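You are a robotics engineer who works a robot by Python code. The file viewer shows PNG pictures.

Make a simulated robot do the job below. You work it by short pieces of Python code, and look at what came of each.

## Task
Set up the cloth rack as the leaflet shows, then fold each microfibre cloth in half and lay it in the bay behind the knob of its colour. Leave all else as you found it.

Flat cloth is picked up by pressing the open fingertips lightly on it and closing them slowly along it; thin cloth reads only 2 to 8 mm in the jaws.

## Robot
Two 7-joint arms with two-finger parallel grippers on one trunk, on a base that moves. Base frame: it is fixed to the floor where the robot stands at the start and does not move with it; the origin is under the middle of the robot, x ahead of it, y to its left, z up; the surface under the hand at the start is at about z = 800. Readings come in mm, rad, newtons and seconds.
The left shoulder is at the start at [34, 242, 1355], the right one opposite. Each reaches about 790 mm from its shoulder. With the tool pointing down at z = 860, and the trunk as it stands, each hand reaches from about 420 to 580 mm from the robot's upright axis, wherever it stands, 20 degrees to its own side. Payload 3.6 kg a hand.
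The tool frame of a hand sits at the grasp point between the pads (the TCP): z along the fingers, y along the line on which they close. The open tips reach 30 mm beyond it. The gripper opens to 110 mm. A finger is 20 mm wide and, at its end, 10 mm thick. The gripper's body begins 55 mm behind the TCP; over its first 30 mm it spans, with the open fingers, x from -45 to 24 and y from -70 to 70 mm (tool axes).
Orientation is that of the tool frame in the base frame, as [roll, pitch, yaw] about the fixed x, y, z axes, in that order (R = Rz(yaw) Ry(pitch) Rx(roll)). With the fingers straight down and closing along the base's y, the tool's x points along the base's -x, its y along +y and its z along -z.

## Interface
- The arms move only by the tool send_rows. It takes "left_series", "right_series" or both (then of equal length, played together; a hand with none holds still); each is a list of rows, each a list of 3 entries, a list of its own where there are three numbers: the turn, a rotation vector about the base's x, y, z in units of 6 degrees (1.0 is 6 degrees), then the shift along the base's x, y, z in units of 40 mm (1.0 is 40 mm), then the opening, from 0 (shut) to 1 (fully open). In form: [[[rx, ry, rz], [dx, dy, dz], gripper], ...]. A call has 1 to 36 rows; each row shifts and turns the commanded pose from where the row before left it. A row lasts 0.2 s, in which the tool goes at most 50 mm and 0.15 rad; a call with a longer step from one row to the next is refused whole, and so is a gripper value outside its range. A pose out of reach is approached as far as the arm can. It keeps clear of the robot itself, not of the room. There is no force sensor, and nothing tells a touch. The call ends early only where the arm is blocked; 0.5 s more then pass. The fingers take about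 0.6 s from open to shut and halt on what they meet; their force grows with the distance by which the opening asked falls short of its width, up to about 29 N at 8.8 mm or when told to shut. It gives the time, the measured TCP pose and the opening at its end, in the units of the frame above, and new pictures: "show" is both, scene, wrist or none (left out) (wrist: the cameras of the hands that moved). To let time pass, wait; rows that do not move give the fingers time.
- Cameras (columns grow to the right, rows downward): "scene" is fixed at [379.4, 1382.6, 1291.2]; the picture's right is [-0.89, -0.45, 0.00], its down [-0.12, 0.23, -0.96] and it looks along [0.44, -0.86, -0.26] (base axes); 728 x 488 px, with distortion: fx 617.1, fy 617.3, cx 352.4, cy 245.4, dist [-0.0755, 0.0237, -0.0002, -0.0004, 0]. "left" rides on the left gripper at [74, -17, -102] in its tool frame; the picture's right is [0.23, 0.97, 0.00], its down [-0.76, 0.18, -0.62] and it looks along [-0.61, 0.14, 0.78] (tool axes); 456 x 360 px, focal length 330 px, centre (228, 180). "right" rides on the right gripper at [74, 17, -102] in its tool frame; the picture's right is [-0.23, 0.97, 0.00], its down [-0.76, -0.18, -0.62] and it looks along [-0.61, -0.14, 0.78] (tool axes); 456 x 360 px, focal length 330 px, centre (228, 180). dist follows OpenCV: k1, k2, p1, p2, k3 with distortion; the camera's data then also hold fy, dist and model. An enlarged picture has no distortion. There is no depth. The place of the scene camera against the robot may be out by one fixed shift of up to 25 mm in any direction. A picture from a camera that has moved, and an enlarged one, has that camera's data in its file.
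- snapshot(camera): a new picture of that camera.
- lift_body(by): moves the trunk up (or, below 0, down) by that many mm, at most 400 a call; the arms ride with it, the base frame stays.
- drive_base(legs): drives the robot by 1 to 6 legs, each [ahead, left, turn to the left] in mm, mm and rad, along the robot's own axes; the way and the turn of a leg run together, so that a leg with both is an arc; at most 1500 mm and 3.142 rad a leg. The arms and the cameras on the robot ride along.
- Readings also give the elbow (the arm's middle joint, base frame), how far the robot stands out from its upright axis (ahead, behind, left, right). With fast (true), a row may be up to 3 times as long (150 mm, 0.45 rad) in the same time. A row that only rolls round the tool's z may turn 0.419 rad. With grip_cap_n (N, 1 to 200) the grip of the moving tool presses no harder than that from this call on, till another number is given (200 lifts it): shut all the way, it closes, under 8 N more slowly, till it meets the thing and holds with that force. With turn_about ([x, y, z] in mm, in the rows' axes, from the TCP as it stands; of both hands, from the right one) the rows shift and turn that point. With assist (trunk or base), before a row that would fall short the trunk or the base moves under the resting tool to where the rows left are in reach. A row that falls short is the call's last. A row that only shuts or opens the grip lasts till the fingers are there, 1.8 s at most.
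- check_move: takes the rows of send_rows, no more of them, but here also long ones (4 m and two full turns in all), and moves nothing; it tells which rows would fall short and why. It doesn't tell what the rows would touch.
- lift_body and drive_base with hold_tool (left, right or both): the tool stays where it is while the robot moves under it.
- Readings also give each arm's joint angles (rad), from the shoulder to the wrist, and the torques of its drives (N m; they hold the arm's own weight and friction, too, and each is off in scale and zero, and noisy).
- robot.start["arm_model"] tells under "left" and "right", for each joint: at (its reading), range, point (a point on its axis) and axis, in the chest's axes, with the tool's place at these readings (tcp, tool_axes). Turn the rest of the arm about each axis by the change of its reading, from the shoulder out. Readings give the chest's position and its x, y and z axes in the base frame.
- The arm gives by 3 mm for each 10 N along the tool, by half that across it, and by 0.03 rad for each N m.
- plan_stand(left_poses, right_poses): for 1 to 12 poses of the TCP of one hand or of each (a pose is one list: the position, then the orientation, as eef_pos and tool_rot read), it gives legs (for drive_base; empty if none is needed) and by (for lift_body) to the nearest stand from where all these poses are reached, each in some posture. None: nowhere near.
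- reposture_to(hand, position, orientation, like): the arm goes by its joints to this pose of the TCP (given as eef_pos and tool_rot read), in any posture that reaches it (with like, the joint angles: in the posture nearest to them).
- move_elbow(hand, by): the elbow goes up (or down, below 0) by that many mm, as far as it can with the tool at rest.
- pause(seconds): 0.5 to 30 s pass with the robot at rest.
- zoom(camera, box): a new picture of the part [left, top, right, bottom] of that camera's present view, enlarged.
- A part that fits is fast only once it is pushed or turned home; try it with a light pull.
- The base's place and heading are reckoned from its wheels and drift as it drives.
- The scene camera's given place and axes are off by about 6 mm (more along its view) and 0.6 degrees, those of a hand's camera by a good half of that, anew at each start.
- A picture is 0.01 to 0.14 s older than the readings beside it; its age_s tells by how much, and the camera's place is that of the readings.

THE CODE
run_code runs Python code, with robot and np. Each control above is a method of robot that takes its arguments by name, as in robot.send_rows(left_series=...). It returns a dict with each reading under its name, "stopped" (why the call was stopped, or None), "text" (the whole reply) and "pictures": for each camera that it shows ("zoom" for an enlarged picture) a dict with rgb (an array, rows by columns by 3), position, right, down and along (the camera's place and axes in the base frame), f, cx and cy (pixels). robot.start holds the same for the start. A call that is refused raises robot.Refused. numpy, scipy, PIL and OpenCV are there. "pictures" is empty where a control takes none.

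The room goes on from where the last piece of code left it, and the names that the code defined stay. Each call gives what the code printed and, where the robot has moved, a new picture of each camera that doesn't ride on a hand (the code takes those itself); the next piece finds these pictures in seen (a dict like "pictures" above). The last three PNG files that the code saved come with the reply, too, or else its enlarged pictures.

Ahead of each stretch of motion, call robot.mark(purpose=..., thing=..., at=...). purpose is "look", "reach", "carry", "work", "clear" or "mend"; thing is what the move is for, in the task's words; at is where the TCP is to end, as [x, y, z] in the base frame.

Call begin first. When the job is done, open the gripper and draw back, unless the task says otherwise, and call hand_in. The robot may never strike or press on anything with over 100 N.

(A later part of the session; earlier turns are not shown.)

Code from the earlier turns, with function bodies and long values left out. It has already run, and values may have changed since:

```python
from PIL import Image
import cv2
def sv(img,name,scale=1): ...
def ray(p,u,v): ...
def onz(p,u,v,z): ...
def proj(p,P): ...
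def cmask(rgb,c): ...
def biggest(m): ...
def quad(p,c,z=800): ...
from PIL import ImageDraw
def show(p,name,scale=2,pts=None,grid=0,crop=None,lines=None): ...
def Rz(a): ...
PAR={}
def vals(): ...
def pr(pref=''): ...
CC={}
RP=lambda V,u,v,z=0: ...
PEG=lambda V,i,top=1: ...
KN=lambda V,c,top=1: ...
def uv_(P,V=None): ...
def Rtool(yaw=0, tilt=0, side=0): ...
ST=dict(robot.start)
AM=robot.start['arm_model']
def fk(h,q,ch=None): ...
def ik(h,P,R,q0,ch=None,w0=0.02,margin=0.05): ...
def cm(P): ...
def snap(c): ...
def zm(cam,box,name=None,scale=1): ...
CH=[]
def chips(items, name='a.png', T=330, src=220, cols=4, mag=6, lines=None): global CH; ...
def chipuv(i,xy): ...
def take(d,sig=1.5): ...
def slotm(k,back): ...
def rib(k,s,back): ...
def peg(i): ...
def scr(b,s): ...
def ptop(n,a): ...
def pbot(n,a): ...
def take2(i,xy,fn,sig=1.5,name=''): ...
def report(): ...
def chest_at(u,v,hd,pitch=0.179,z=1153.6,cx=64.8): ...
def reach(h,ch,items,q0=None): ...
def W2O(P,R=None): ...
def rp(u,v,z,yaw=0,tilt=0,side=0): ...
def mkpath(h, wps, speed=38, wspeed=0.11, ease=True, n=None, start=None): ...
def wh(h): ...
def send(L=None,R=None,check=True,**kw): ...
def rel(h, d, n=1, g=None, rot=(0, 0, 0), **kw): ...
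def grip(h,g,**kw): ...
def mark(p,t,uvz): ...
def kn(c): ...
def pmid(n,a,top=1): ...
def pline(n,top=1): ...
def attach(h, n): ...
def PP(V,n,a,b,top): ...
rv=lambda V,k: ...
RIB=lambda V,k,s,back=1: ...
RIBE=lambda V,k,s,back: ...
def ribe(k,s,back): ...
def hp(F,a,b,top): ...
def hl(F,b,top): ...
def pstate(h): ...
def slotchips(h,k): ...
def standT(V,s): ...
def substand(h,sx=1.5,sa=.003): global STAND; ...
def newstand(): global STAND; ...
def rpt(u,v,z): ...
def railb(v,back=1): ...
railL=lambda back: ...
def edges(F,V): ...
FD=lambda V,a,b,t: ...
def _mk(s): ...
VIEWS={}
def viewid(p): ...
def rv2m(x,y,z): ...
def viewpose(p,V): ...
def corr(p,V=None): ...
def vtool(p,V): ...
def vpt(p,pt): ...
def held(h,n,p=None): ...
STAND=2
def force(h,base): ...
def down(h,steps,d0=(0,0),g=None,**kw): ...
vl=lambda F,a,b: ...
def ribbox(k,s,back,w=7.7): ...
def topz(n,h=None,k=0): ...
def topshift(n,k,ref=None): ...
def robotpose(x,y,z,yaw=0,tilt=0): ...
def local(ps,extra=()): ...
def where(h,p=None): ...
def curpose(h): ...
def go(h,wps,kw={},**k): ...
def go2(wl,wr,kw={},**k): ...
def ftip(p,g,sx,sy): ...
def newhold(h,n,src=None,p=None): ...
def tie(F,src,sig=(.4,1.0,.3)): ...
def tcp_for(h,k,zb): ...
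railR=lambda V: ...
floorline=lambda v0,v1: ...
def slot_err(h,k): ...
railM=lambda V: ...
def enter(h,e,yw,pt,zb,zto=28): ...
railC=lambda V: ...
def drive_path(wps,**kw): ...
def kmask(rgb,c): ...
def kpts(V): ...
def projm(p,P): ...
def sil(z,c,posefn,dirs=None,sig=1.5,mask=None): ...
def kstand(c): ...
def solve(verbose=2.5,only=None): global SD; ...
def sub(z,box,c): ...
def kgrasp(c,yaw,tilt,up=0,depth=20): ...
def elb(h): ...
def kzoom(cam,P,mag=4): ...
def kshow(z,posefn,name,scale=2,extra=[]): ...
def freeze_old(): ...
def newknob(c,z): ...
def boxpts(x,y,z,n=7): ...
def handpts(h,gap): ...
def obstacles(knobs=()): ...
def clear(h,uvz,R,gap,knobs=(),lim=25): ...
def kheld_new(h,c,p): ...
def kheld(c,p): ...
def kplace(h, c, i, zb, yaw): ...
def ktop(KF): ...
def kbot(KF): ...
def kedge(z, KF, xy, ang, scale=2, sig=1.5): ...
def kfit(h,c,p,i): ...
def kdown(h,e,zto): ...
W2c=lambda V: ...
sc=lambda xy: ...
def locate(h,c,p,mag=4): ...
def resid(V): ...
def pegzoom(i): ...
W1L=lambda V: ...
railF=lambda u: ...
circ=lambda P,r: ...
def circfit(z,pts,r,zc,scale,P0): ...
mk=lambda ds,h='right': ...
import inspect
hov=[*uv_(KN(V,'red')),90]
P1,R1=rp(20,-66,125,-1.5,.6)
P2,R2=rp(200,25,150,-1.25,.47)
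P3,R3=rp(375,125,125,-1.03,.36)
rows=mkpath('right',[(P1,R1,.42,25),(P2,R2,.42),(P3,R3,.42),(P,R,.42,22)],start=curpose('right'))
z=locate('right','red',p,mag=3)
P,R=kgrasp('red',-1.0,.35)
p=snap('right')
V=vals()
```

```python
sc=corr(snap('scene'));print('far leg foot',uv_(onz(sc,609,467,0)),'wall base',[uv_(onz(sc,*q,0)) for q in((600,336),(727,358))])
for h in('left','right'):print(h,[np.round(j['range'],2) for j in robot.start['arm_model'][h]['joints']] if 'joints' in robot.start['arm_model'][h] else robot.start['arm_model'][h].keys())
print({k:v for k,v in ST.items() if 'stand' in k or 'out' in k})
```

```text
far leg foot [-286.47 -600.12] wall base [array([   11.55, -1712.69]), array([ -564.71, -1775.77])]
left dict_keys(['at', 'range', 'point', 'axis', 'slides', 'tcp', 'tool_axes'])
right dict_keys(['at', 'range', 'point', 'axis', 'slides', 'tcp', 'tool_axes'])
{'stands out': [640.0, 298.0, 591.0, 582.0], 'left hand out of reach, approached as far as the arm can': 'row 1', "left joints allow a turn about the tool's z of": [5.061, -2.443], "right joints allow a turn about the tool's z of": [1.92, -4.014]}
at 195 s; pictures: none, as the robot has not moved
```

```python
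for h in('left','right'):print(h,np.round(AM[h]['range'],2).tolist(),ST[h+'_joint angles'])
def tipP(u,v,z,t,s=0,yaw=0):
    R=Rtool(yaw,t,s);return RP(vals(),u,v,z)-30*R[:,2],R
def segd(a,b,c,d):
    s=np.linspace(0,1,25)[:,None];return np.linalg.norm((a+s*(b-a))[:,None]-(c+s*(d-c))[None],axis=2).min()
Q0={'right':[0.9,0.9,-1.0,1.0,1.2,-1.0,0.3],'left':[-0.9,0.9,1.0,1.0,-1.2,-1.0,-0.3]}
def both(ch,L,Rr,nm=''):
    out={}
    for h,a in(('left',L),('right',Rr)):
        P,R=tipP(*a);q,e,er=ik(h,P,R,Q0[h],ch);pts=fk(h,q,ch)[2];out[h]=(pts,P)
        print('%-6s %-5s dist %.0f err %.1f %.3f'%(nm,h,np.linalg.norm(P-190*R[:,2]-pts[1]),e,er),q.round(2),'elbow',uv_(pts[3]).round(),round(pts[3][2]-799))
    l,r=out['left'][0],out['right'][0]
    print('      forearm-forearm %.0f  fore R-hand L %.0f fore L-hand R %.0f'%(segd(l[3],l[5],r[3],r[5]),segd(r[3],r[5],l[5],out['left'][1]),segd(l[3],l[5],r[5],out['right'][1])))
print(Rz(-PAR['R_a'][0])@Rtool(0,.4,.2)[:,2])
Q0['left']=list(np.array(ST['left_joint angles']))
for hd in(.3,.42,.55):
  for dv in(0,):
    ch=chest_at(-510,-200-84*np.sin(hd)+dv,hd);print('hd',hd)
    both(ch,(71,-200,22,.35),(265,-200,22,.35),'end')
    both(ch,(71,-325,145,.35),(265,-325,145,.35),'start')
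ch=chest_at(-690,-180,.42)
both(ch,(-260,-145,4,.35),(-66,-145,4,.35),'pick')
both(ch,(-260,-145,220,.35),(-66,-145,220,.35),'lift')
reach('right',ch,{'knob':(9,-258,72,0,.35),'knob':(9,-258,72,0.2,.35)},Q0['right'])
```

```text
left [[-1.15, 2.97], [-0.4, 2.57], [-2.57, 2.57], [0.03, 2.51], [-2.86, 2.86], [-2.86, 2.86], [-3.0, 3.0]] [1.607, 2.15, -1.361, 2.234, 2.323, -1.95, 1.428]
right [[-1.15, 2.97], [-0.4, 2.57], [-2.57, 2.57], [0.03, 2.51], [-2.86, 2.86], [-2.86, 2.86], [-3.0, 3.0]] [1.203, 0.939, -1.058, 1.033, 1.457, -1.391, 1.061]
[ 0.38  0.2  -0.9 ]
hd 0.3
end    left  dist 561 err 0.0 0.000 [ 1.5  -0.26 -1.64  0.94  1.5  -1.45  1.42] elbow [-198.   10.] 276
end    right dist 607 err 3.1 0.006 [ 1.53 -0.   -1.39  0.19  1.51 -1.27  0.91] elbow [ -75. -312.] 288
      forearm-forearm 83  fore R-hand L 83 fore L-hand R 190
start  left  dist 611 err 53.3 0.108 [ 1.74 -0.35 -1.57  1.08  1.69 -1.57  1.62] elbow [-191.  -14.] 348
start  right dist 558 err 0.0 0.000 [ 1.52  0.52 -1.03  0.97  1.52 -1.82  1.21] elbow [ -52. -476.] 301
      forearm-forearm 177  fore R-hand L 139 fore L-hand R 239
hd 0.42
end    left  dist 585 err 14.9 0.029 [ 1.44 -0.35 -1.57  0.89  1.42 -1.44  1.31] elbow [-231.    8.] 266
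end    right dist 582 err 0.0 0.000 [ 1.39  0.34 -1.11  0.72  1.3  -1.51  1.22] elbow [ -40. -374.] 256
      forearm-forearm 138  fore R-hand L 134 fore L-hand R 209
start  left  dist 631 err 81.4 0.161 [ 1.73 -0.35 -1.57  1.17  1.65 -1.49  1.56] elbow [-219.   13.] 345
start  right dist 533 err 0.0 0.000 [ 1.41  0.71 -0.91  1.17  1.55 -1.93  1.32] elbow [ -37. -492.] 285
      forearm-forearm 227  fore R-hand L 155 fore L-hand R 269
hd 0.55
end    left  dist 610 err 45.9 0.087 [ 1.42 -0.35 -1.57  1.    1.37 -1.39  1.26] elbow [-266.   31.] 259
end    right dist 556 err 0.0 0.000 [ 1.27  0.57 -0.99  0.99  1.29 -1.63  1.36] elbow [ -20. -399.] 238
      forearm-forearm 195  fore R-hand L 169 fore L-hand R 243
start  left  dist 651 err 112.4 0.217 [ 1.71 -0.35 -1.57  1.26  1.6  -1.41  1.5 ] elbow [-253.   39.] 341
start  right dist 508 err 0.0 0.000 [ 1.33  0.94 -0.88  1.33  1.62 -1.93  1.4 ] elbow [ -24. -509.] 286
      forearm-forearm 278  fore R-hand L 170 fore L-hand R 305
pick   left  dist 458 err 0.0 0.000 [ 1.33 -0.12 -1.65  1.61  1.37 -1.79  1.9 ] elbow [-430.  128.] 224
pick   right dist 456 err 0.0 0.000 [ 1.13  0.61 -1.13  1.62  1.34 -1.88  1.89] elbow [-243. -416.] 205
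      forearm-forearm 182  fore R-hand L 172 fore L-hand R 194
lift   left  dist 443 err 0.0 0.000 [ 1.97 -0.13 -1.51  1.69  2.02 -1.84  1.99] elbow [-412.  134.] 419
lift   right dist 440 err 0.0 0.000 [ 1.9   0.7  -1.54  1.7   2.01 -2.    2.06] elbow [-209. -424.] 391
      forearm-forearm 189  fore R-hand L 176 fore L-hand R 194
knob     dist 480 err 0.0 0.000 [ 1.15  0.85 -0.97  1.49  1.45 -1.67  1.25] elbow [-249. -486.] 1036
at 195 s; pictures: none, as the robot has not moved
```

```python
Q0={'right':[1.3,0.5,-1.1,1.0,1.3,-1.5,1.2],'left':[1.4,0.2,-1.3,1.0,1.4,-1.5,1.3]}
def ikm(h,ch,a):
    P,R=tipP(*a);q,e,er=ik(h,P,R,Q0[h],ch,margin=.15);pts=fk(h,q,ch)[2]
    return q,e+er*100,np.linalg.norm(P-190*R[:,2]-pts[1]),pts,P
def minroll(h,ch,u,v,z,t,dmax=578):
    for s in np.arange(0,.81,.05):
        s_=s*(-1 if h=='left' else 1)
        q,e,d,pts,P=ikm(h,ch,(u,v,z,t,s_))
        if e<.5 and d<dmax:return s
    return 9
import time;t0=time.time()
for t in(.45,):
 for B in(+1,-1):
  print('tilt',t,'sweep toward',B)
  for hd in(.2,.3,.4,.5,.6):
   best=[]
   for dv in range(-120,121,30):
    ch=chest_at(-508,-84*np.sin(hd)+dv,hd)
    r=[minroll(h,ch,u,v,z,t) for v,z in((0,20),(-105*B,120)) for h,u in(('left',71),('right',265))]
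    best.append((max(r[0],r[1])*2+max(r[2],r[3]),dv,np.round(r,2).tolist()))
   best.sort();print(hd,best[:2])
print(time.time()-t0)
```

```text
tilt 0.45 sweep toward 1
0.2 [(np.float64(1.2000000000000002), 90, [0.2, 0.1, 0.8, 0.0]), (np.float64(9.7), 120, [0.35, 0.0, 9.0, 0.0])]
0.3 [(np.float64(0.8500000000000001), 0, [0.0, 0.2, 0.45, 0.0]), (np.float64(0.8500000000000001), 30, [0.1, 0.05, 0.65, 0.0])]
0.4 [(np.float64(0.65), -30, [0.0, 0.05, 0.55, 0.0]), (np.float64(0.75), -60, [0.0, 0.2, 0.35, 0.0])]
0.5 [(np.float64(0.75), -90, [0.0, 0.15, 0.45, 0.0]), (np.float64(0.9000000000000001), -120, [0.0, 0.3, 0.3, 0.0])]
0.6 [(np.float64(9.3), -120, [0.15, 0.1, 9.0, 0.0]), (27, -90, [9.0, 0.0, 9.0, 0.0])]
tilt 0.45 sweep toward -1
0.2 [(np.float64(0.9500000000000001), 120, [0.35, 0.0, 0.0, 0.25]), (np.float64(9.4), 90, [0.2, 0.1, 0.0, 9.0])]
0.3 [(np.float64(0.65), 30, [0.1, 0.05, 0.0, 0.45]), (np.float64(0.7), 60, [0.25, 0.0, 0.0, 0.2])]
0.4 [(np.float64(0.6000000000000001), 0, [0.15, 0.0, 0.0, 0.3]), (np.float64(0.65), -30, [0.0, 0.05, 0.0, 0.55])]
0.5 [(np.float64(0.6000000000000001), -60, [0.1, 0.0, 0.0, 0.4]), (np.float64(0.8), -30, [0.3, 0.0, 0.0, 0.2])]
0.6 [(np.float64(0.9000000000000001), -120, [0.15, 0.1, 0.0, 0.6]), (np.float64(18.05), -30, [9.0, 0.0, 0.0, 0.05])]
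76.71305203437805
at 195 s; pictures: none, as the robot has not moved
```

```python
mark('carry','red knob',(9,-258,100))
P,R=robotpose(540,-340,1000,-0.25,.35)
P1,R1=rp(392,126,110,-1.0,.35)
go('right',[(P1,R1,0,28),(P,R,0)])
elb('right');print(where('left'))
r=drive_path([(-220,1040,-.68),(-490,1000,-.85),(-680,780,-.85),(-700,450,-.5),(-690,-208,.4)])
print(ST['robot x, y, heading'],ST['stands out'],where('right'),where('left'))
p=snap('right');V=vals()
show(corr(p),'a.png',2,pts=[PEG(V,3,1)]+[CC[c,i](V) for c in('red','green') for i in range(4)])
```

```text
t=197.8 rows 11   chest z 1156.3
right uvz 406.7 324.7 199.3  yaw -0.6718 tilt 0.3462 side -0.0052 gap 26.2 q [ 1.46  1.06 -1.13  1.87  1.84 -1.98  1.64]
   elbow uvz [ 85. 297.] 312
(array([ 466.75, 1239.34,  200.29]), array([ 0.28, -0.  ,  0.  ]))
[[-326.07   20.06   -0.26]
 [-167.27 -216.1    -0.17]
 [  39.88 -287.94    0.  ]
 [ 191.58 -271.51    0.35]
 [  44.36 -679.38    0.9 ]] goal 77.03184683660923 -162.12053966006454 0.27257219346302214
t 209.8 stopped None
left [145.4, 394.2, 998.4] [3.138, -0.001, -2.145] gap 54.6 q [1.607, 2.15, -1.361, 2.234, 2.323, -1.95, 1.428] elbow [-128.9, 308.2, 1180.2]
right [696.9, -337.1, 997.6] [3.14, 0.351, -3.092] gap 26.2 q [1.457, 1.063, -1.121, 1.88, 1.836, -1.963, 1.628] elbow [471.9, -571.7, 1114.3]
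base [83.9, -170.9, 0.299] chest [143.8, -150.4, 1154.9] [0.9403, 0.2905, -0.1775] out [565.0, 281.0, 590.0, 575.0] [-269.0, 494.0]
['cut short: leg 5']
[83.9, -170.9, 0.299] [565.0, 281.0, 590.0, 575.0] (array([ -52.28, -302.7 ,  198.16]), array([0.18, 0.35, 0.  ])) (array([-693.47,  353.18,  200.27]), array([ 1.12, -0.  ,  0.  ]))
at 210 s; pictures: scene, a.png
```

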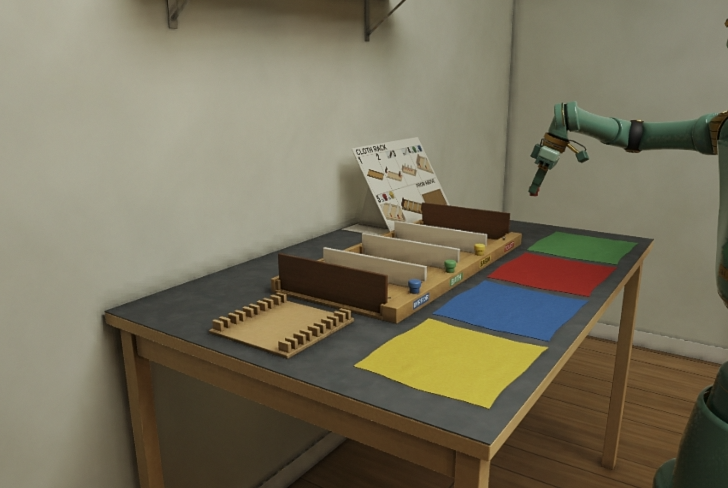

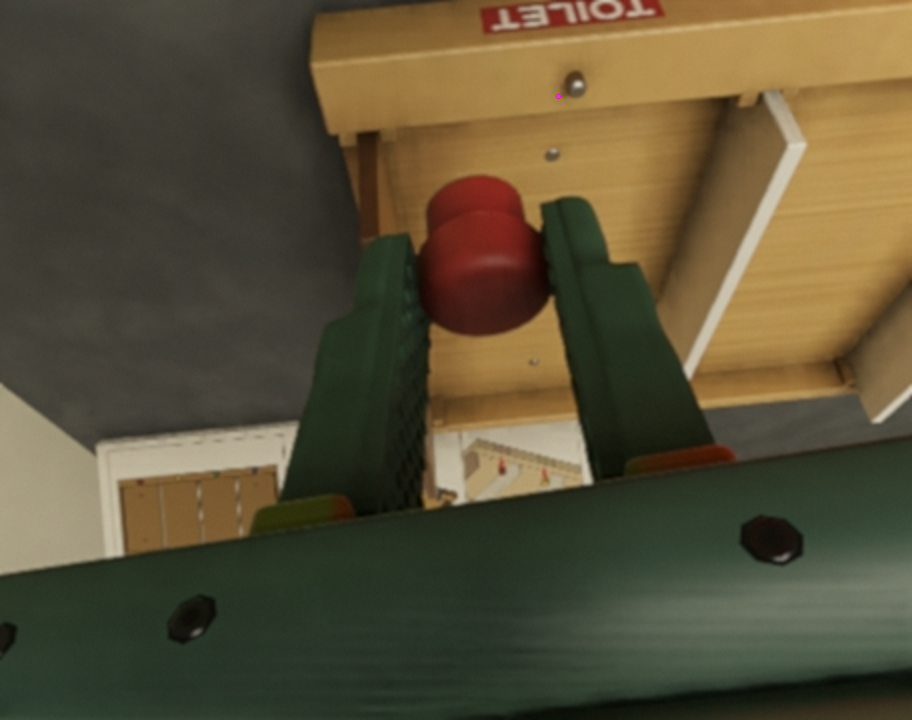

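```python
print(r['text'][:1500])
V=vals()
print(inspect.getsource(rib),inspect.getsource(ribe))
chips([('right','peg3',peg(3)),('right','scrF',scr(0,-1)),('right','scrB',scr(1,-1))],'a.png',T=400,src=340,mag=4)
z=zm('scene',[345,130,465,240]);Image.fromarray(z['rgb']).resize((z['rgb'].shape[1]*2,z['rgb'].shape[0]*2),Image.BICUBIC).save('b.png')
```

```text
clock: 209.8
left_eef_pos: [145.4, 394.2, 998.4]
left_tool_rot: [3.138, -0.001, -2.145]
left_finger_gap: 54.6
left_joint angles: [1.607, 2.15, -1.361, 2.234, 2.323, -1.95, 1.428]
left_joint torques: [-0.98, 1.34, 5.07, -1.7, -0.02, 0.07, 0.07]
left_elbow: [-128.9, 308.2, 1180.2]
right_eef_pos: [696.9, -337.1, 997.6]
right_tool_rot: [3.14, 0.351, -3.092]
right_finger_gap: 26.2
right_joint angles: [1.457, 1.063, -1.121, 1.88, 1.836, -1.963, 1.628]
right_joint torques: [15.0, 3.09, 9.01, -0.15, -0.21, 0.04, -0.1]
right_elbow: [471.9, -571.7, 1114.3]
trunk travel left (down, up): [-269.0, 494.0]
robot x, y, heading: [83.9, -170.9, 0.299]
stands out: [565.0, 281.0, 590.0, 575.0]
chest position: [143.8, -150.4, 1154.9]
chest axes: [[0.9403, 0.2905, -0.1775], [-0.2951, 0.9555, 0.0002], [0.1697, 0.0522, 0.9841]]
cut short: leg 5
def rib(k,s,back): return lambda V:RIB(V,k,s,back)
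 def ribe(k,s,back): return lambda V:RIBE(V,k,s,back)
at 210 s; pictures: a.png, b.png
```

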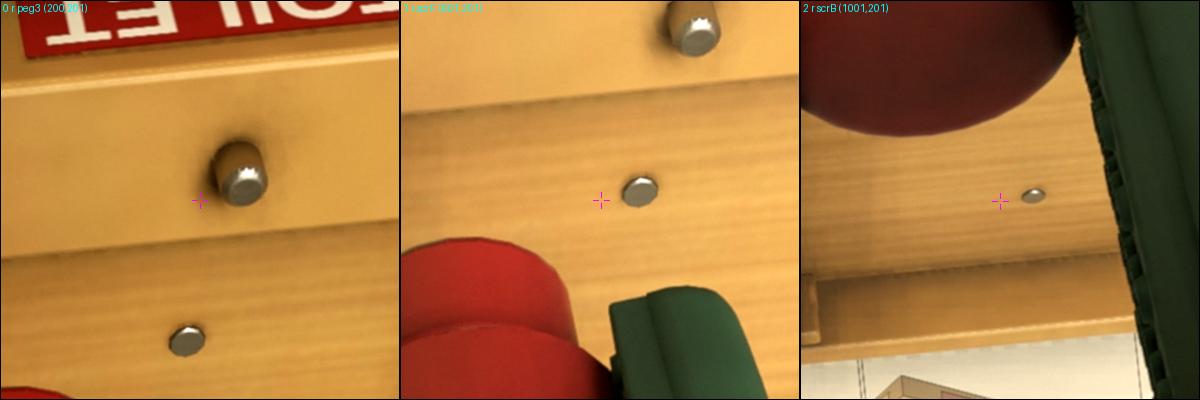

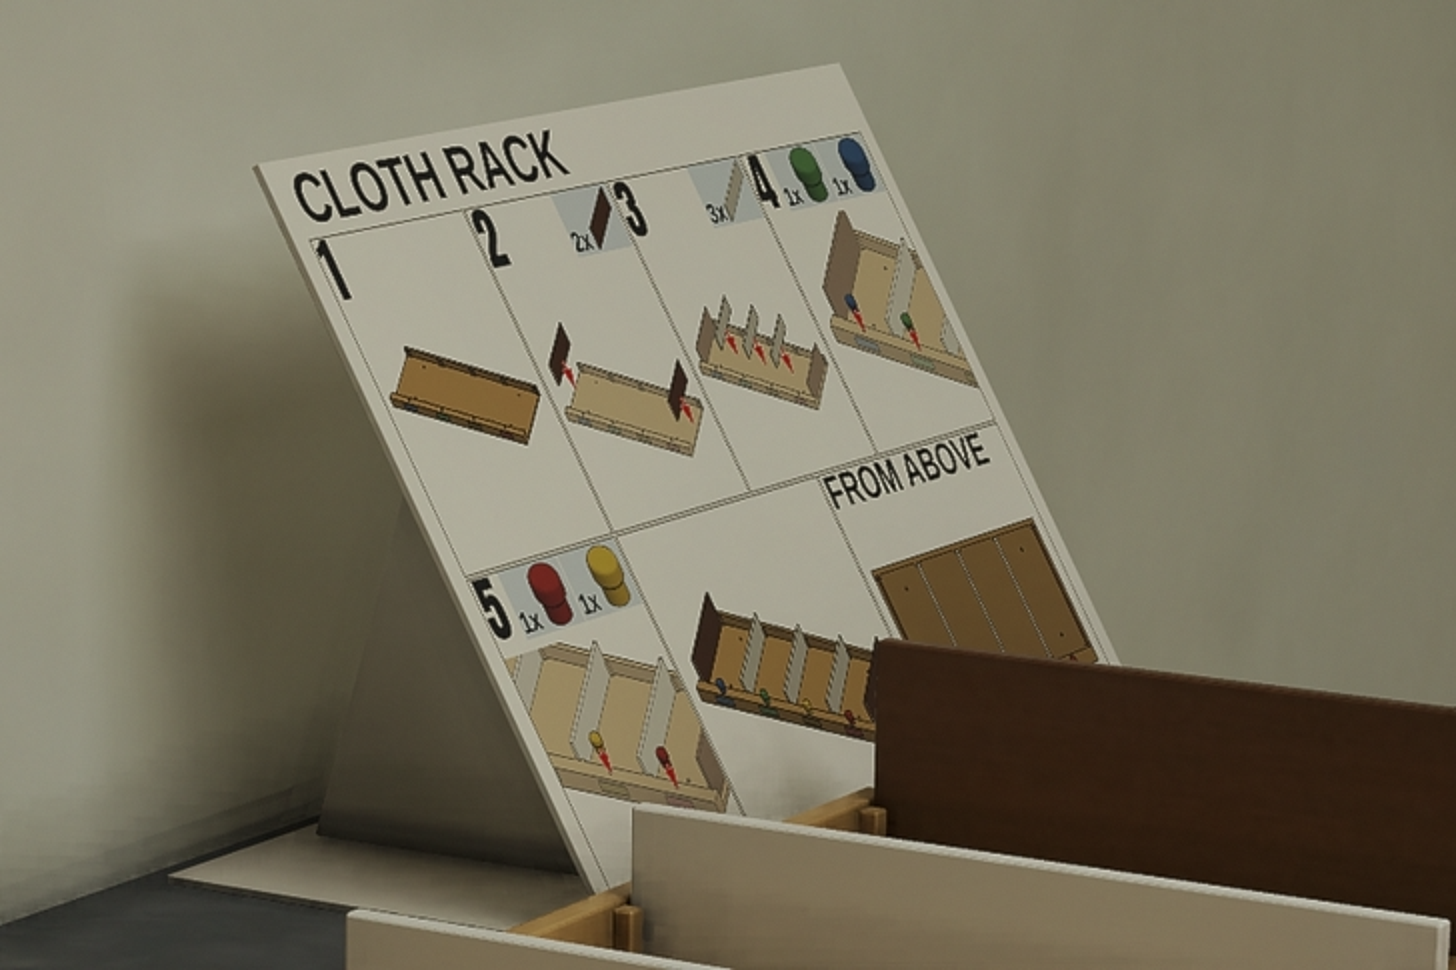

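```python
freeze_old()
take({0:(245,188),1:(640,192),2:(1033,196)})
ps=[c['z'] for c in CH]
solve(9,only=local(ps));pr('s%d_'%STAND);pr(ps[0]['view'])
def baseuv():
    V=vals();R,t=standT(V,STAND);x,y,th=ST['robot x, y, heading'];return np.r_[uv_(R@np.array([x,y,0])+t),th+np.arctan2(R[1,0],R[0,0])-V['R_a']].round(3)
print(baseuv(),where('right'))
P,R=kplace('right','red',3,28,0.2)
robot.mark(purpose='carry',thing='red knob',at=[round(float(x),1) for x in kplace('right','red',3,0,0.2)[0]])
P1=P+np.array([-8,-4,45.])
go('right',[(P1,R,0,32),(P,R,0,20)])
p=snap('right');KF=kheld('red',p)
chips([('right','peg3',peg(3)),('scene','kbot',kbot(KF)),('scene','peg3',peg(3))],'a.png',T=440,src=220)
z=kzoom('right',KF(vals())[0]+[0,0,10],3);kshow(z,KF,'b.png',2)
```

```text
rms 0.244
s6_x=-0.8289±1.3; s6_y=4.4±2.1; s6_a=-0.01456±0.0027
v104_x=0.01828±0.9; v104_y=0.003507±0.9; v104_z=-0.1057±0.77; v104_p=-1.294e-05±0.0012; v104_q=0.0001824±0.0011; v104_r=-4.799e-05±0.0012
[-679.87 -215.14    0.41] (array([ -51.11, -309.25,  198.03]), array([0.16, 0.35, 0.  ]))
t=211.7 rows 8   chest z 1154.9
right uvz 10.2 -257.6 102.0  yaw 0.1999 tilt 0.3518 side -0.0019 gap 26.2 q [ 1.31  0.81 -1.13  1.5   1.52 -1.71  1.36]
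at 212 s; pictures: scene, a.png, b.png
```

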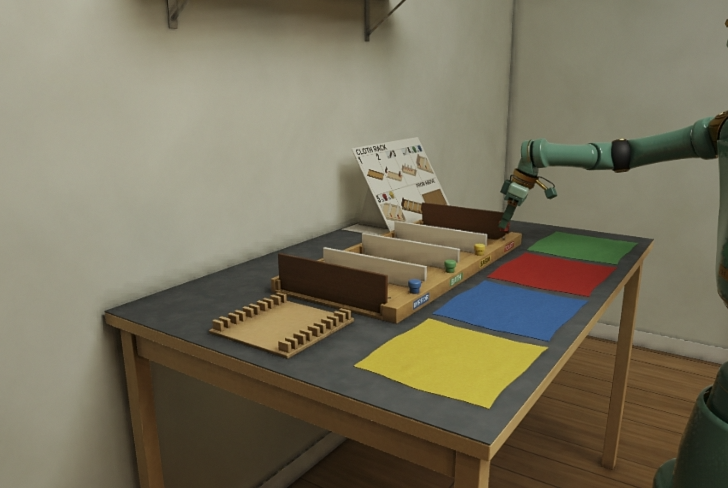

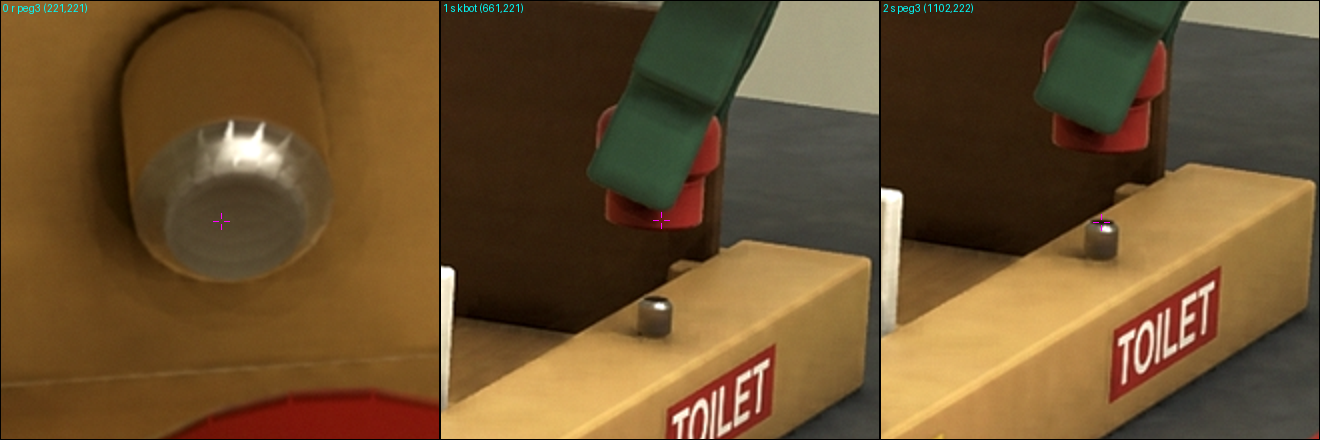

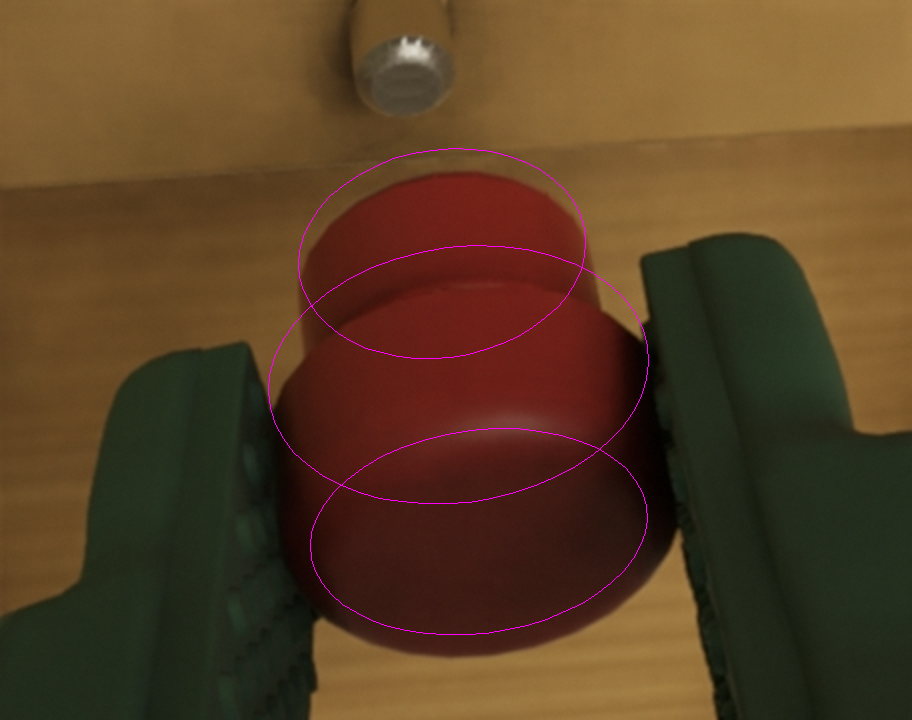

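```python
freeze_old()
take({0:(235,225,3),1:(654,221,1.0)})
kedge(z,KF,(455,172),-90);kedge(z,KF,(460,657),90);kedge(z,KF,(273,430),180,sig=3);kedge(z,KF,(680,510),0,sig=3)
e=kfit('right','red',p,3)
kshow(z,KF,'b.png',2,extra=[[PEG(vals(),3,1),PEG(vals(),3,0)]])
```

```text
rms 0.212
peg minus knob underside (u,v,z) [ -1.07  -1.36 -28.4 ] knob axis [ -0.22   0.15 100.  ] view [0.13, -0.52, -0.49]
Gred_x=0.1394±0.37; Gred_y=0.002152±0.21; Gred_z=22.3±0.6; Gred_p=-0.3499±0.0099; Gred_r=0.0001592±0.005
at 212 s; pictures: b.png
```

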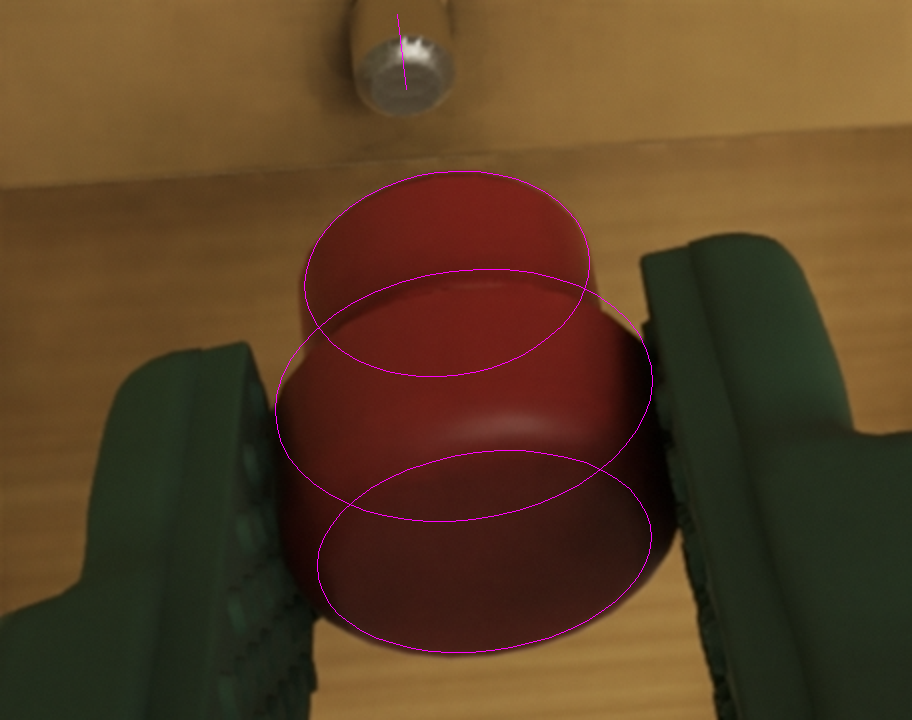

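```python
kdown('right',e,5);tb=list(ST['right_joint torques'])
z=pegzoom(3);Image.fromarray(z['rgb']).save('a.png')
p=snap('right');KF=kheld('red',p);V=vals();print(Rz(-V['R_a'])@(PEG(V,3,0)-KF(V)[0]))
z=kzoom('right',KF(V)[0]+[0,0,10],3);kshow(z,KF,'b.png',1.5)
```

```text
t=213.2 rows 6   chest z 1155.2
right uvz 10.1 -260.8 81.5  yaw 0.1992 tilt 0.3569 side -0.0039 gap 26.2 q [ 1.27  0.81 -1.13  1.49  1.47 -1.65  1.33]
[-1.02  1.36 -8.51]
at 213 s; pictures: scene, a.png, b.png
```

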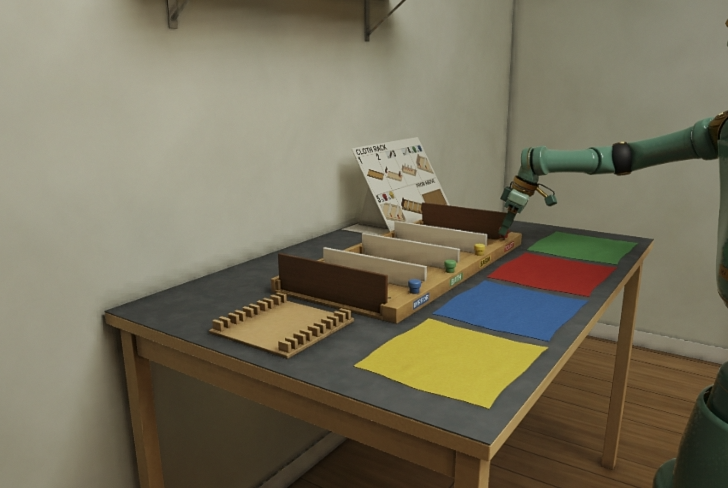

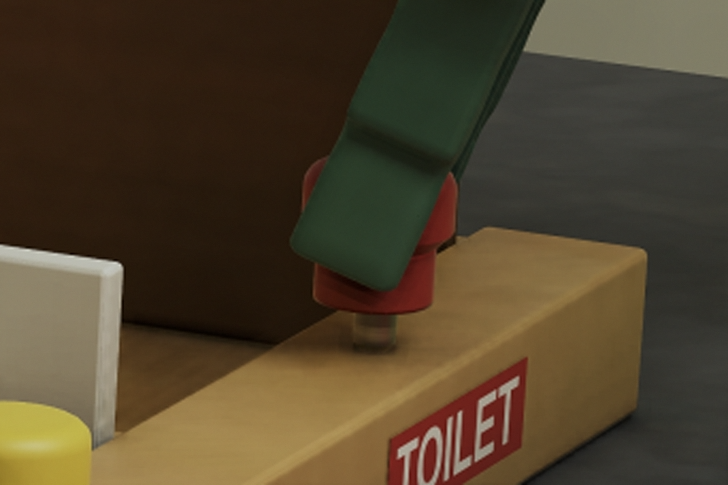

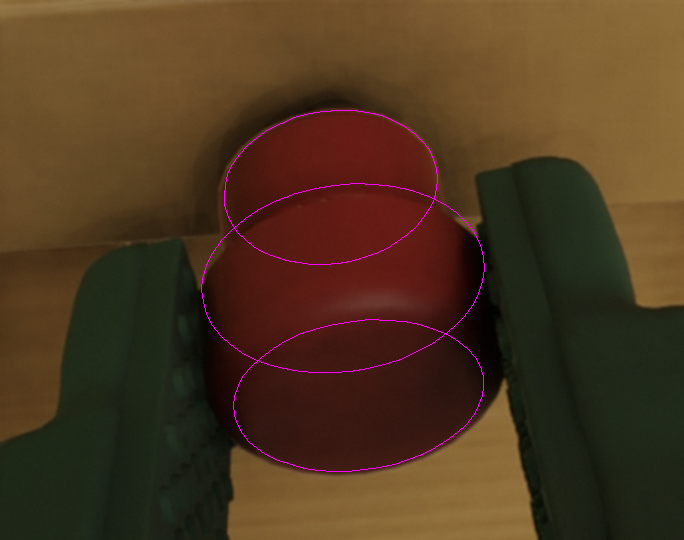

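```python
pprev=CH[0]['z'];print(pprev['view'])
V=vals()
def ortho(p,V,u0,u1,v0,v1,z,res=.25):
    # top view of the plane z: rows go to -u, columns to -v
    us=np.arange(u1,u0,-res);vs=np.arange(v1,v0,-res);U,W=np.meshgrid(us,vs,indexing='ij')
    P=np.array([V['R_x'],V['R_y'],V['zt']]) if False else RP(V,0,0,0)
    X=P+np.stack([U,W,0*U+z],-1)@Rz(V['R_a']).T
    q=projm(corr(p,V),X.reshape(-1,3)).reshape(*U.shape,2).astype(np.float32)
    return cv2.remap(np.ascontiguousarray(p['rgb']).astype(np.uint8),q[...,0],q[...,1],cv2.INTER_CUBIC)
show(corr(p),'a.png',2,lines=[[RP(V,0,-359,34),RP(V,34,-359,34),RP(V,34,-172,34)]],pts=[RIB(V,k,s,0) for k in(3,4) for s in(-1,1)])
print([ (k,np.round(v,1)) for k,v in VIEWS.items() if False]);print(len(PICS) if 'PICS' in globals() else 'no pics')
```

```text
v106_
[]
no pics
at 213 s; pictures: a.png
```

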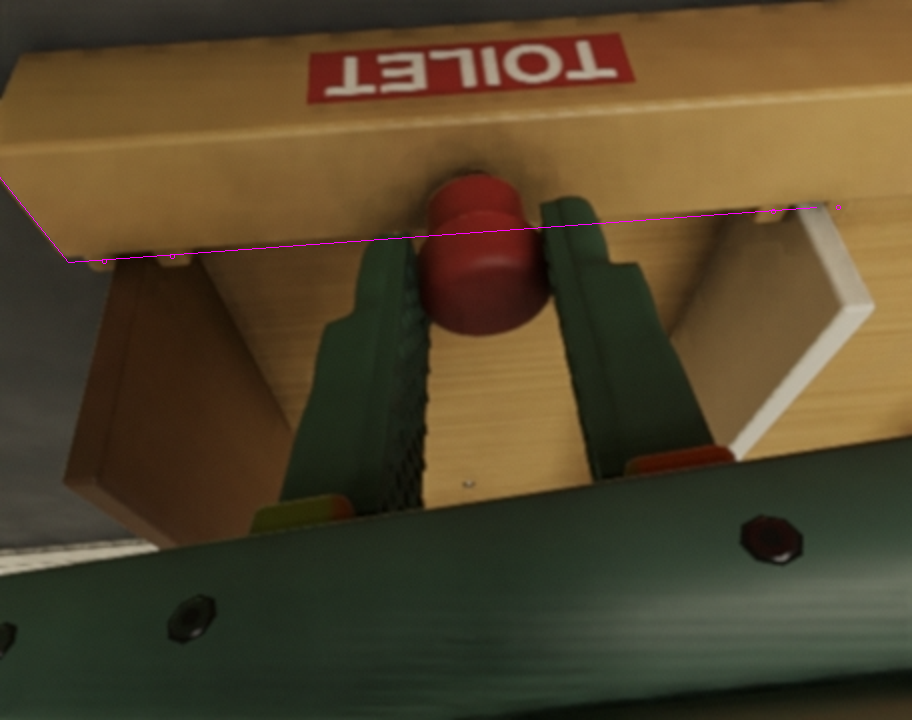

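```python
def onu(pc,xy,u,scale=2):
    uv=(np.array(xy,float)+.5)/scale-.5;d=ray(pc,*uv);d=np.array(d[1] if isinstance(d,tuple) else d);o=pc['position'];n=Rz(V['R_a'])[:,0]
    s=((RP(V,u,0,0)-o)@n)/(d@n);P=o+s*d;return np.r_[uv_(P),P[2]-V['zt']].round(2)
pc=corr(p);a,b=onu(pc,(307,104),-.2),onu(pc,(636,82),-.2);print(a,b,(a+b)/2)
q=dict(ps[0]);print(q['f'],q['cx'],q['cy'],p['f'],p['cx'],p['cy']);q.update(f=p['f'],cx=p['cx'],cy=p['cy']);
for k in('fx','fy'):
    if k in q:q[k]=p.get(k,p['f'])
qc=corr(q);a,b=onu(qc,(483,33),-.2),onu(qc,(664,15),-.2);print(a,b,(a+b)/2)
print('knob',uv_(KF(V)[0]),'peg',uv_(PEG(V,3,0)))
for xy in((0,156),(450,121),(911,86)):print(uv_(onz(pc,*((np.array(xy)+.5)/2-.5),V['zt']+34)))
for xy in((230,250),(680,219)):print(uv_(onz(pc,*((np.array(xy)+.5)/2-.5),V['zt']+34)))
```

```text
[  -0.2  -293.47   25.7 ] [  -0.2  -223.55   25.91] [  -0.2  -258.51   25.8 ]
1320.4 24.0 708.0 330.1 228.0 180.0
[  -0.2  -293.1    25.43] [  -0.2  -223.45   25.57] [  -0.2  -258.27   25.5 ]
knob [  17.73 -259.36] peg [  16.71 -258.  ]
[   0.81 -355.59]
[  -0.06 -263.89]
[  -0.77 -167.71]
[  33.85 -319.42]
[  34.7  -206.61]
at 213 s; pictures: none, as the robot has not moved
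```

```python
Rs,_=standT(vals(),STAND);M=Rs.T@Rz(PAR['R_a'][0])
robot.mark(purpose='work',thing='red knob',at=[round(float(x),1) for x in kplace('right','red',3,0,0.2)[0]])
send(R=mk([(0,0,4.2),(-.6,1.1,0),(0,0,-2),(0,0,-2.5)],'right'))
tb=list(ST['right_joint torques'])
z=pegzoom(3);Image.fromarray(z['rgb']).save('a.png')
p=snap('right');KF=kheld('red',p);V=vals();print(Rz(-V['R_a'])@(PEG(V,3,0)-KF(V)[0]))
```

```text
t=214.4 rows 4   chest z 1155.1
right uvz 9.2 -257.6 78.7  yaw 0.1989 tilt 0.3517 side -0.0040 gap 26.2 q [ 1.26  0.8  -1.13  1.49  1.47 -1.66  1.34]
[ 0.01 -1.74 -5.62]
at 214 s; pictures: scene, a.png
```

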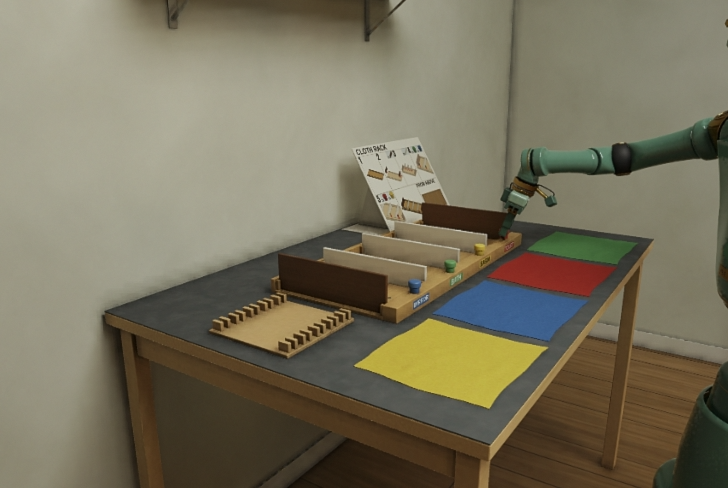

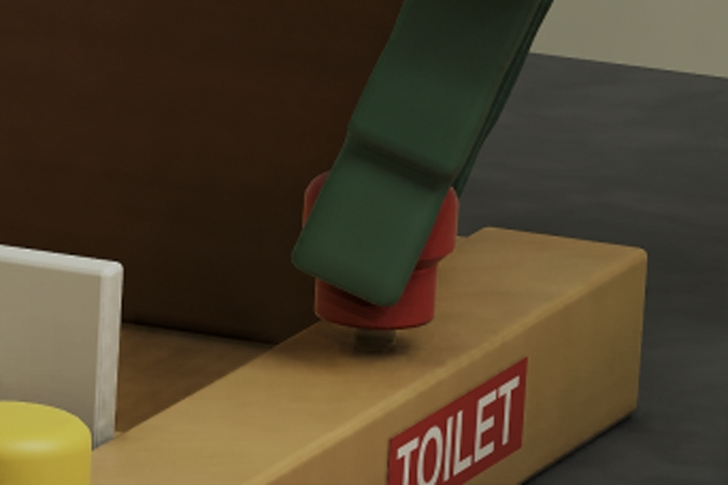

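```python
down('right',[3,3,2.5,2,1.5,1,0]);force('right',tb)
z=pegzoom(3);Image.fromarray(z['rgb']).save('a.png')
p=snap('right');KF=kheld('red',p);V=vals();print(Rz(-V['R_a'])@(PEG(V,3,0)-KF(V)[0]))
```

```text
t=215.8 rows 7   chest z 1155.6
right uvz 8.7 -260.6 71.9  yaw 0.1963 tilt 0.3604 side 0.0002 gap 26.2 q [ 1.25  0.8  -1.13  1.48  1.45 -1.63  1.33]
   push (u,v,z) N [ -1.8   2.6 -17.1] dtau [-9.16 -2.66 -6.33 -0.35  1.29  0.15 -0.01]
[0.29 1.04 1.07]
at 216 s; pictures: scene, a.png
```

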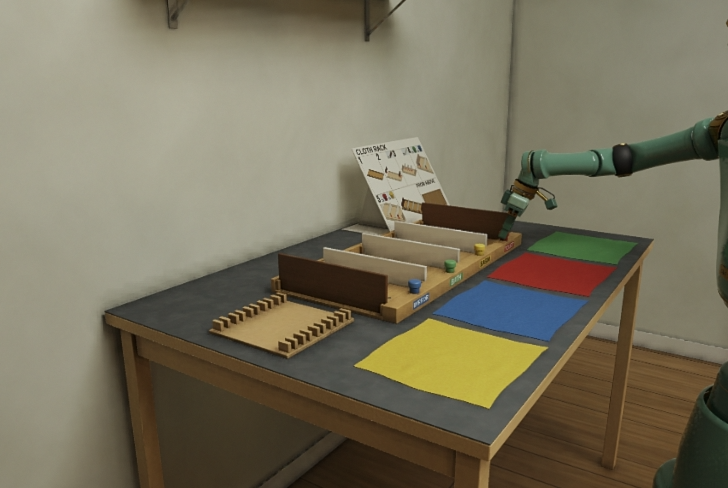

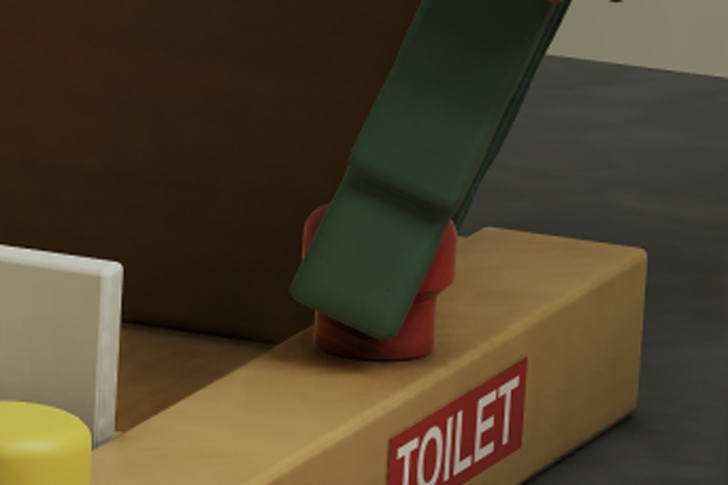

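```python
down('right',[-3,-3,-2.5,-1.7,0]);force('right',tb)
z2=pegzoom(3);Image.fromarray(np.hstack([z['rgb'][150:420,230:530],z2['rgb'][150:420,230:530]])).resize((1200,540),Image.BICUBIC).save('a.png')
p=snap('right');KF=kheld('red',p);V=vals();print(Rz(-V['R_a'])@(PEG(V,3,0)-KF(V)[0]))
```

```text
t=217.0 rows 5   chest z 1155.5
right uvz 9.7 -259.7 74.3  yaw 0.1970 tilt 0.3517 side -0.0015 gap 26.2 q [ 1.25  0.8  -1.13  1.49  1.46 -1.64  1.33]
   push (u,v,z) N [-3.5  0.2  8.7] dtau [ 4.2  -0.75  2.08  1.1   0.2   0.11  0.01]
[-0.4   0.28 -1.19]
at 217 s; pictures: scene, a.png
```

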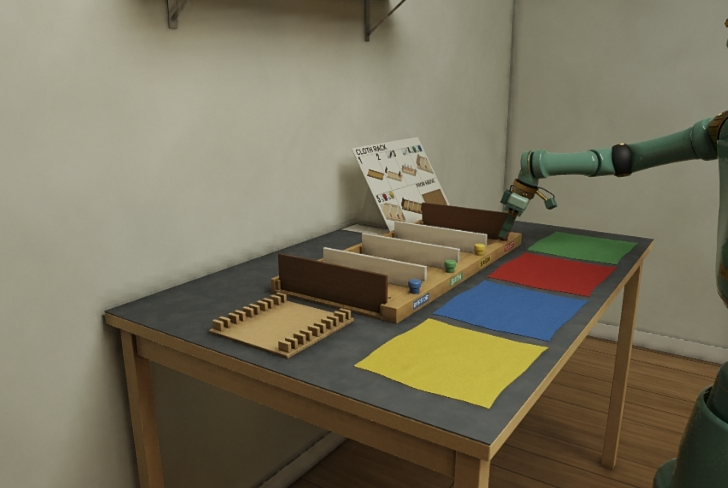

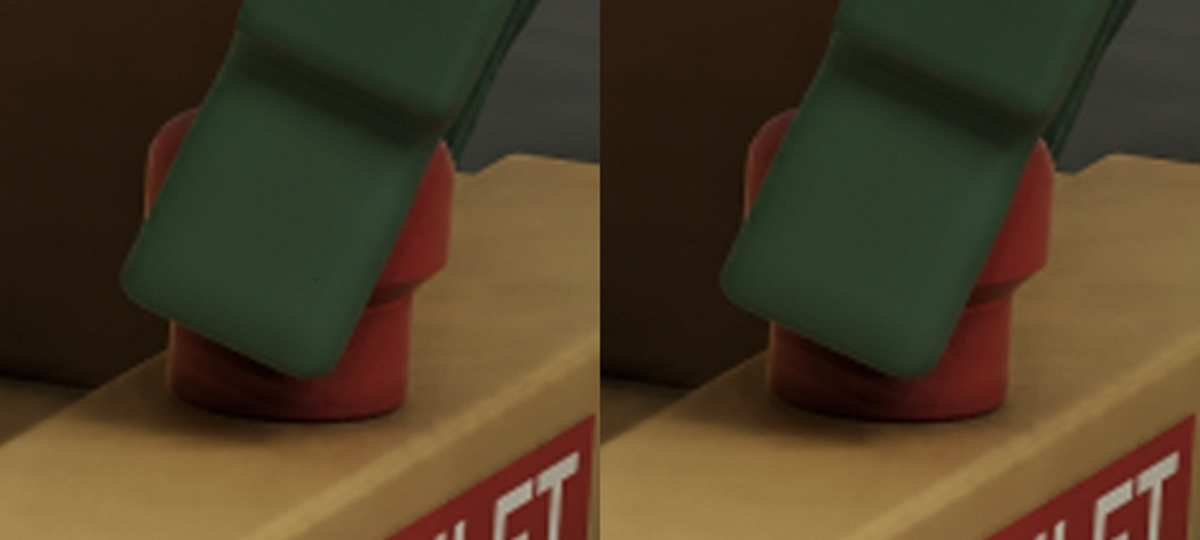

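```python
V=vals();CL={}
def outline(c,z=1.5,cam='scene',pts=None,pad=8):
    V=vals();full=snap(cam);pc=corr(full,V)
    Q=np.array([proj(pc,P) for P in (pts if pts is not None else [CC[c,i](V) for i in range(4)])]);lo=Q.min(0)-pad;hi=Q.max(0)+pad
    zz=zm(cam,[int(lo[0]),int(lo[1]),int(hi[0]),int(hi[1])]);zc=corr(zz,V)
    m=biggest(cmask(zz['rgb'],c));ct=max(cv2.findContours(m,cv2.RETR_EXTERNAL,cv2.CHAIN_APPROX_NONE)[0],key=len)[:,0,:].astype(float)
    W=np.array([uv_(onz(zc,a,b,V['zt']+z)) for a,b in ct]);return W,zz
im=Image.new('RGB',(1300,420),(60,60,60));d=ImageDraw.Draw(im)
for c in('yellow','blue','red','green'):
    W,zz=outline(c);CL[c]=W
    d.line([(650-v*1.1,20-u*1.1) for u,v in W],fill=c if c!='blue' else 'cyan')
    cs=[W[np.argmax(W@np.array(k))] for k in([1,1],[1,-1],[-1,-1],[-1,1])]
    Mo=cv2.moments(W.astype(np.float32));print(c,np.round(cs).tolist(),'centre',round(Mo['m10']/Mo['m00'],1),round(Mo['m01']/Mo['m00'],1),'side',round(np.sqrt(abs(Mo['m00'])),1))
    if c=='yellow':Image.fromarray(zz['rgb']).resize((zz['rgb'].shape[1]*2,zz['rgb'].shape[0]*2),Image.BICUBIC).save('b.png')
im.save('a.png')
```

```text
yellow [[-35.0, 560.0], [-43.0, 303.0], [-291.0, 306.0], [-283.0, 564.0]] centre -160.1 437.2 side 251.3
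blue [[-35.0, 272.0], [-41.0, 9.0], [-292.0, 16.0], [-285.0, 275.0]] centre -160.2 147.3 side 253.7
red [[-35.0, -18.0], [-42.0, -278.0], [-291.0, -276.0], [-284.0, -14.0]] centre -160.2 -142.4 side 254.0
green [[-35.0, -309.0], [-43.0, -567.0], [-291.0, -565.0], [-284.0, -304.0]] centre -160.2 -432.1 side 252.6
at 217 s; pictures: b.png, a.png
```

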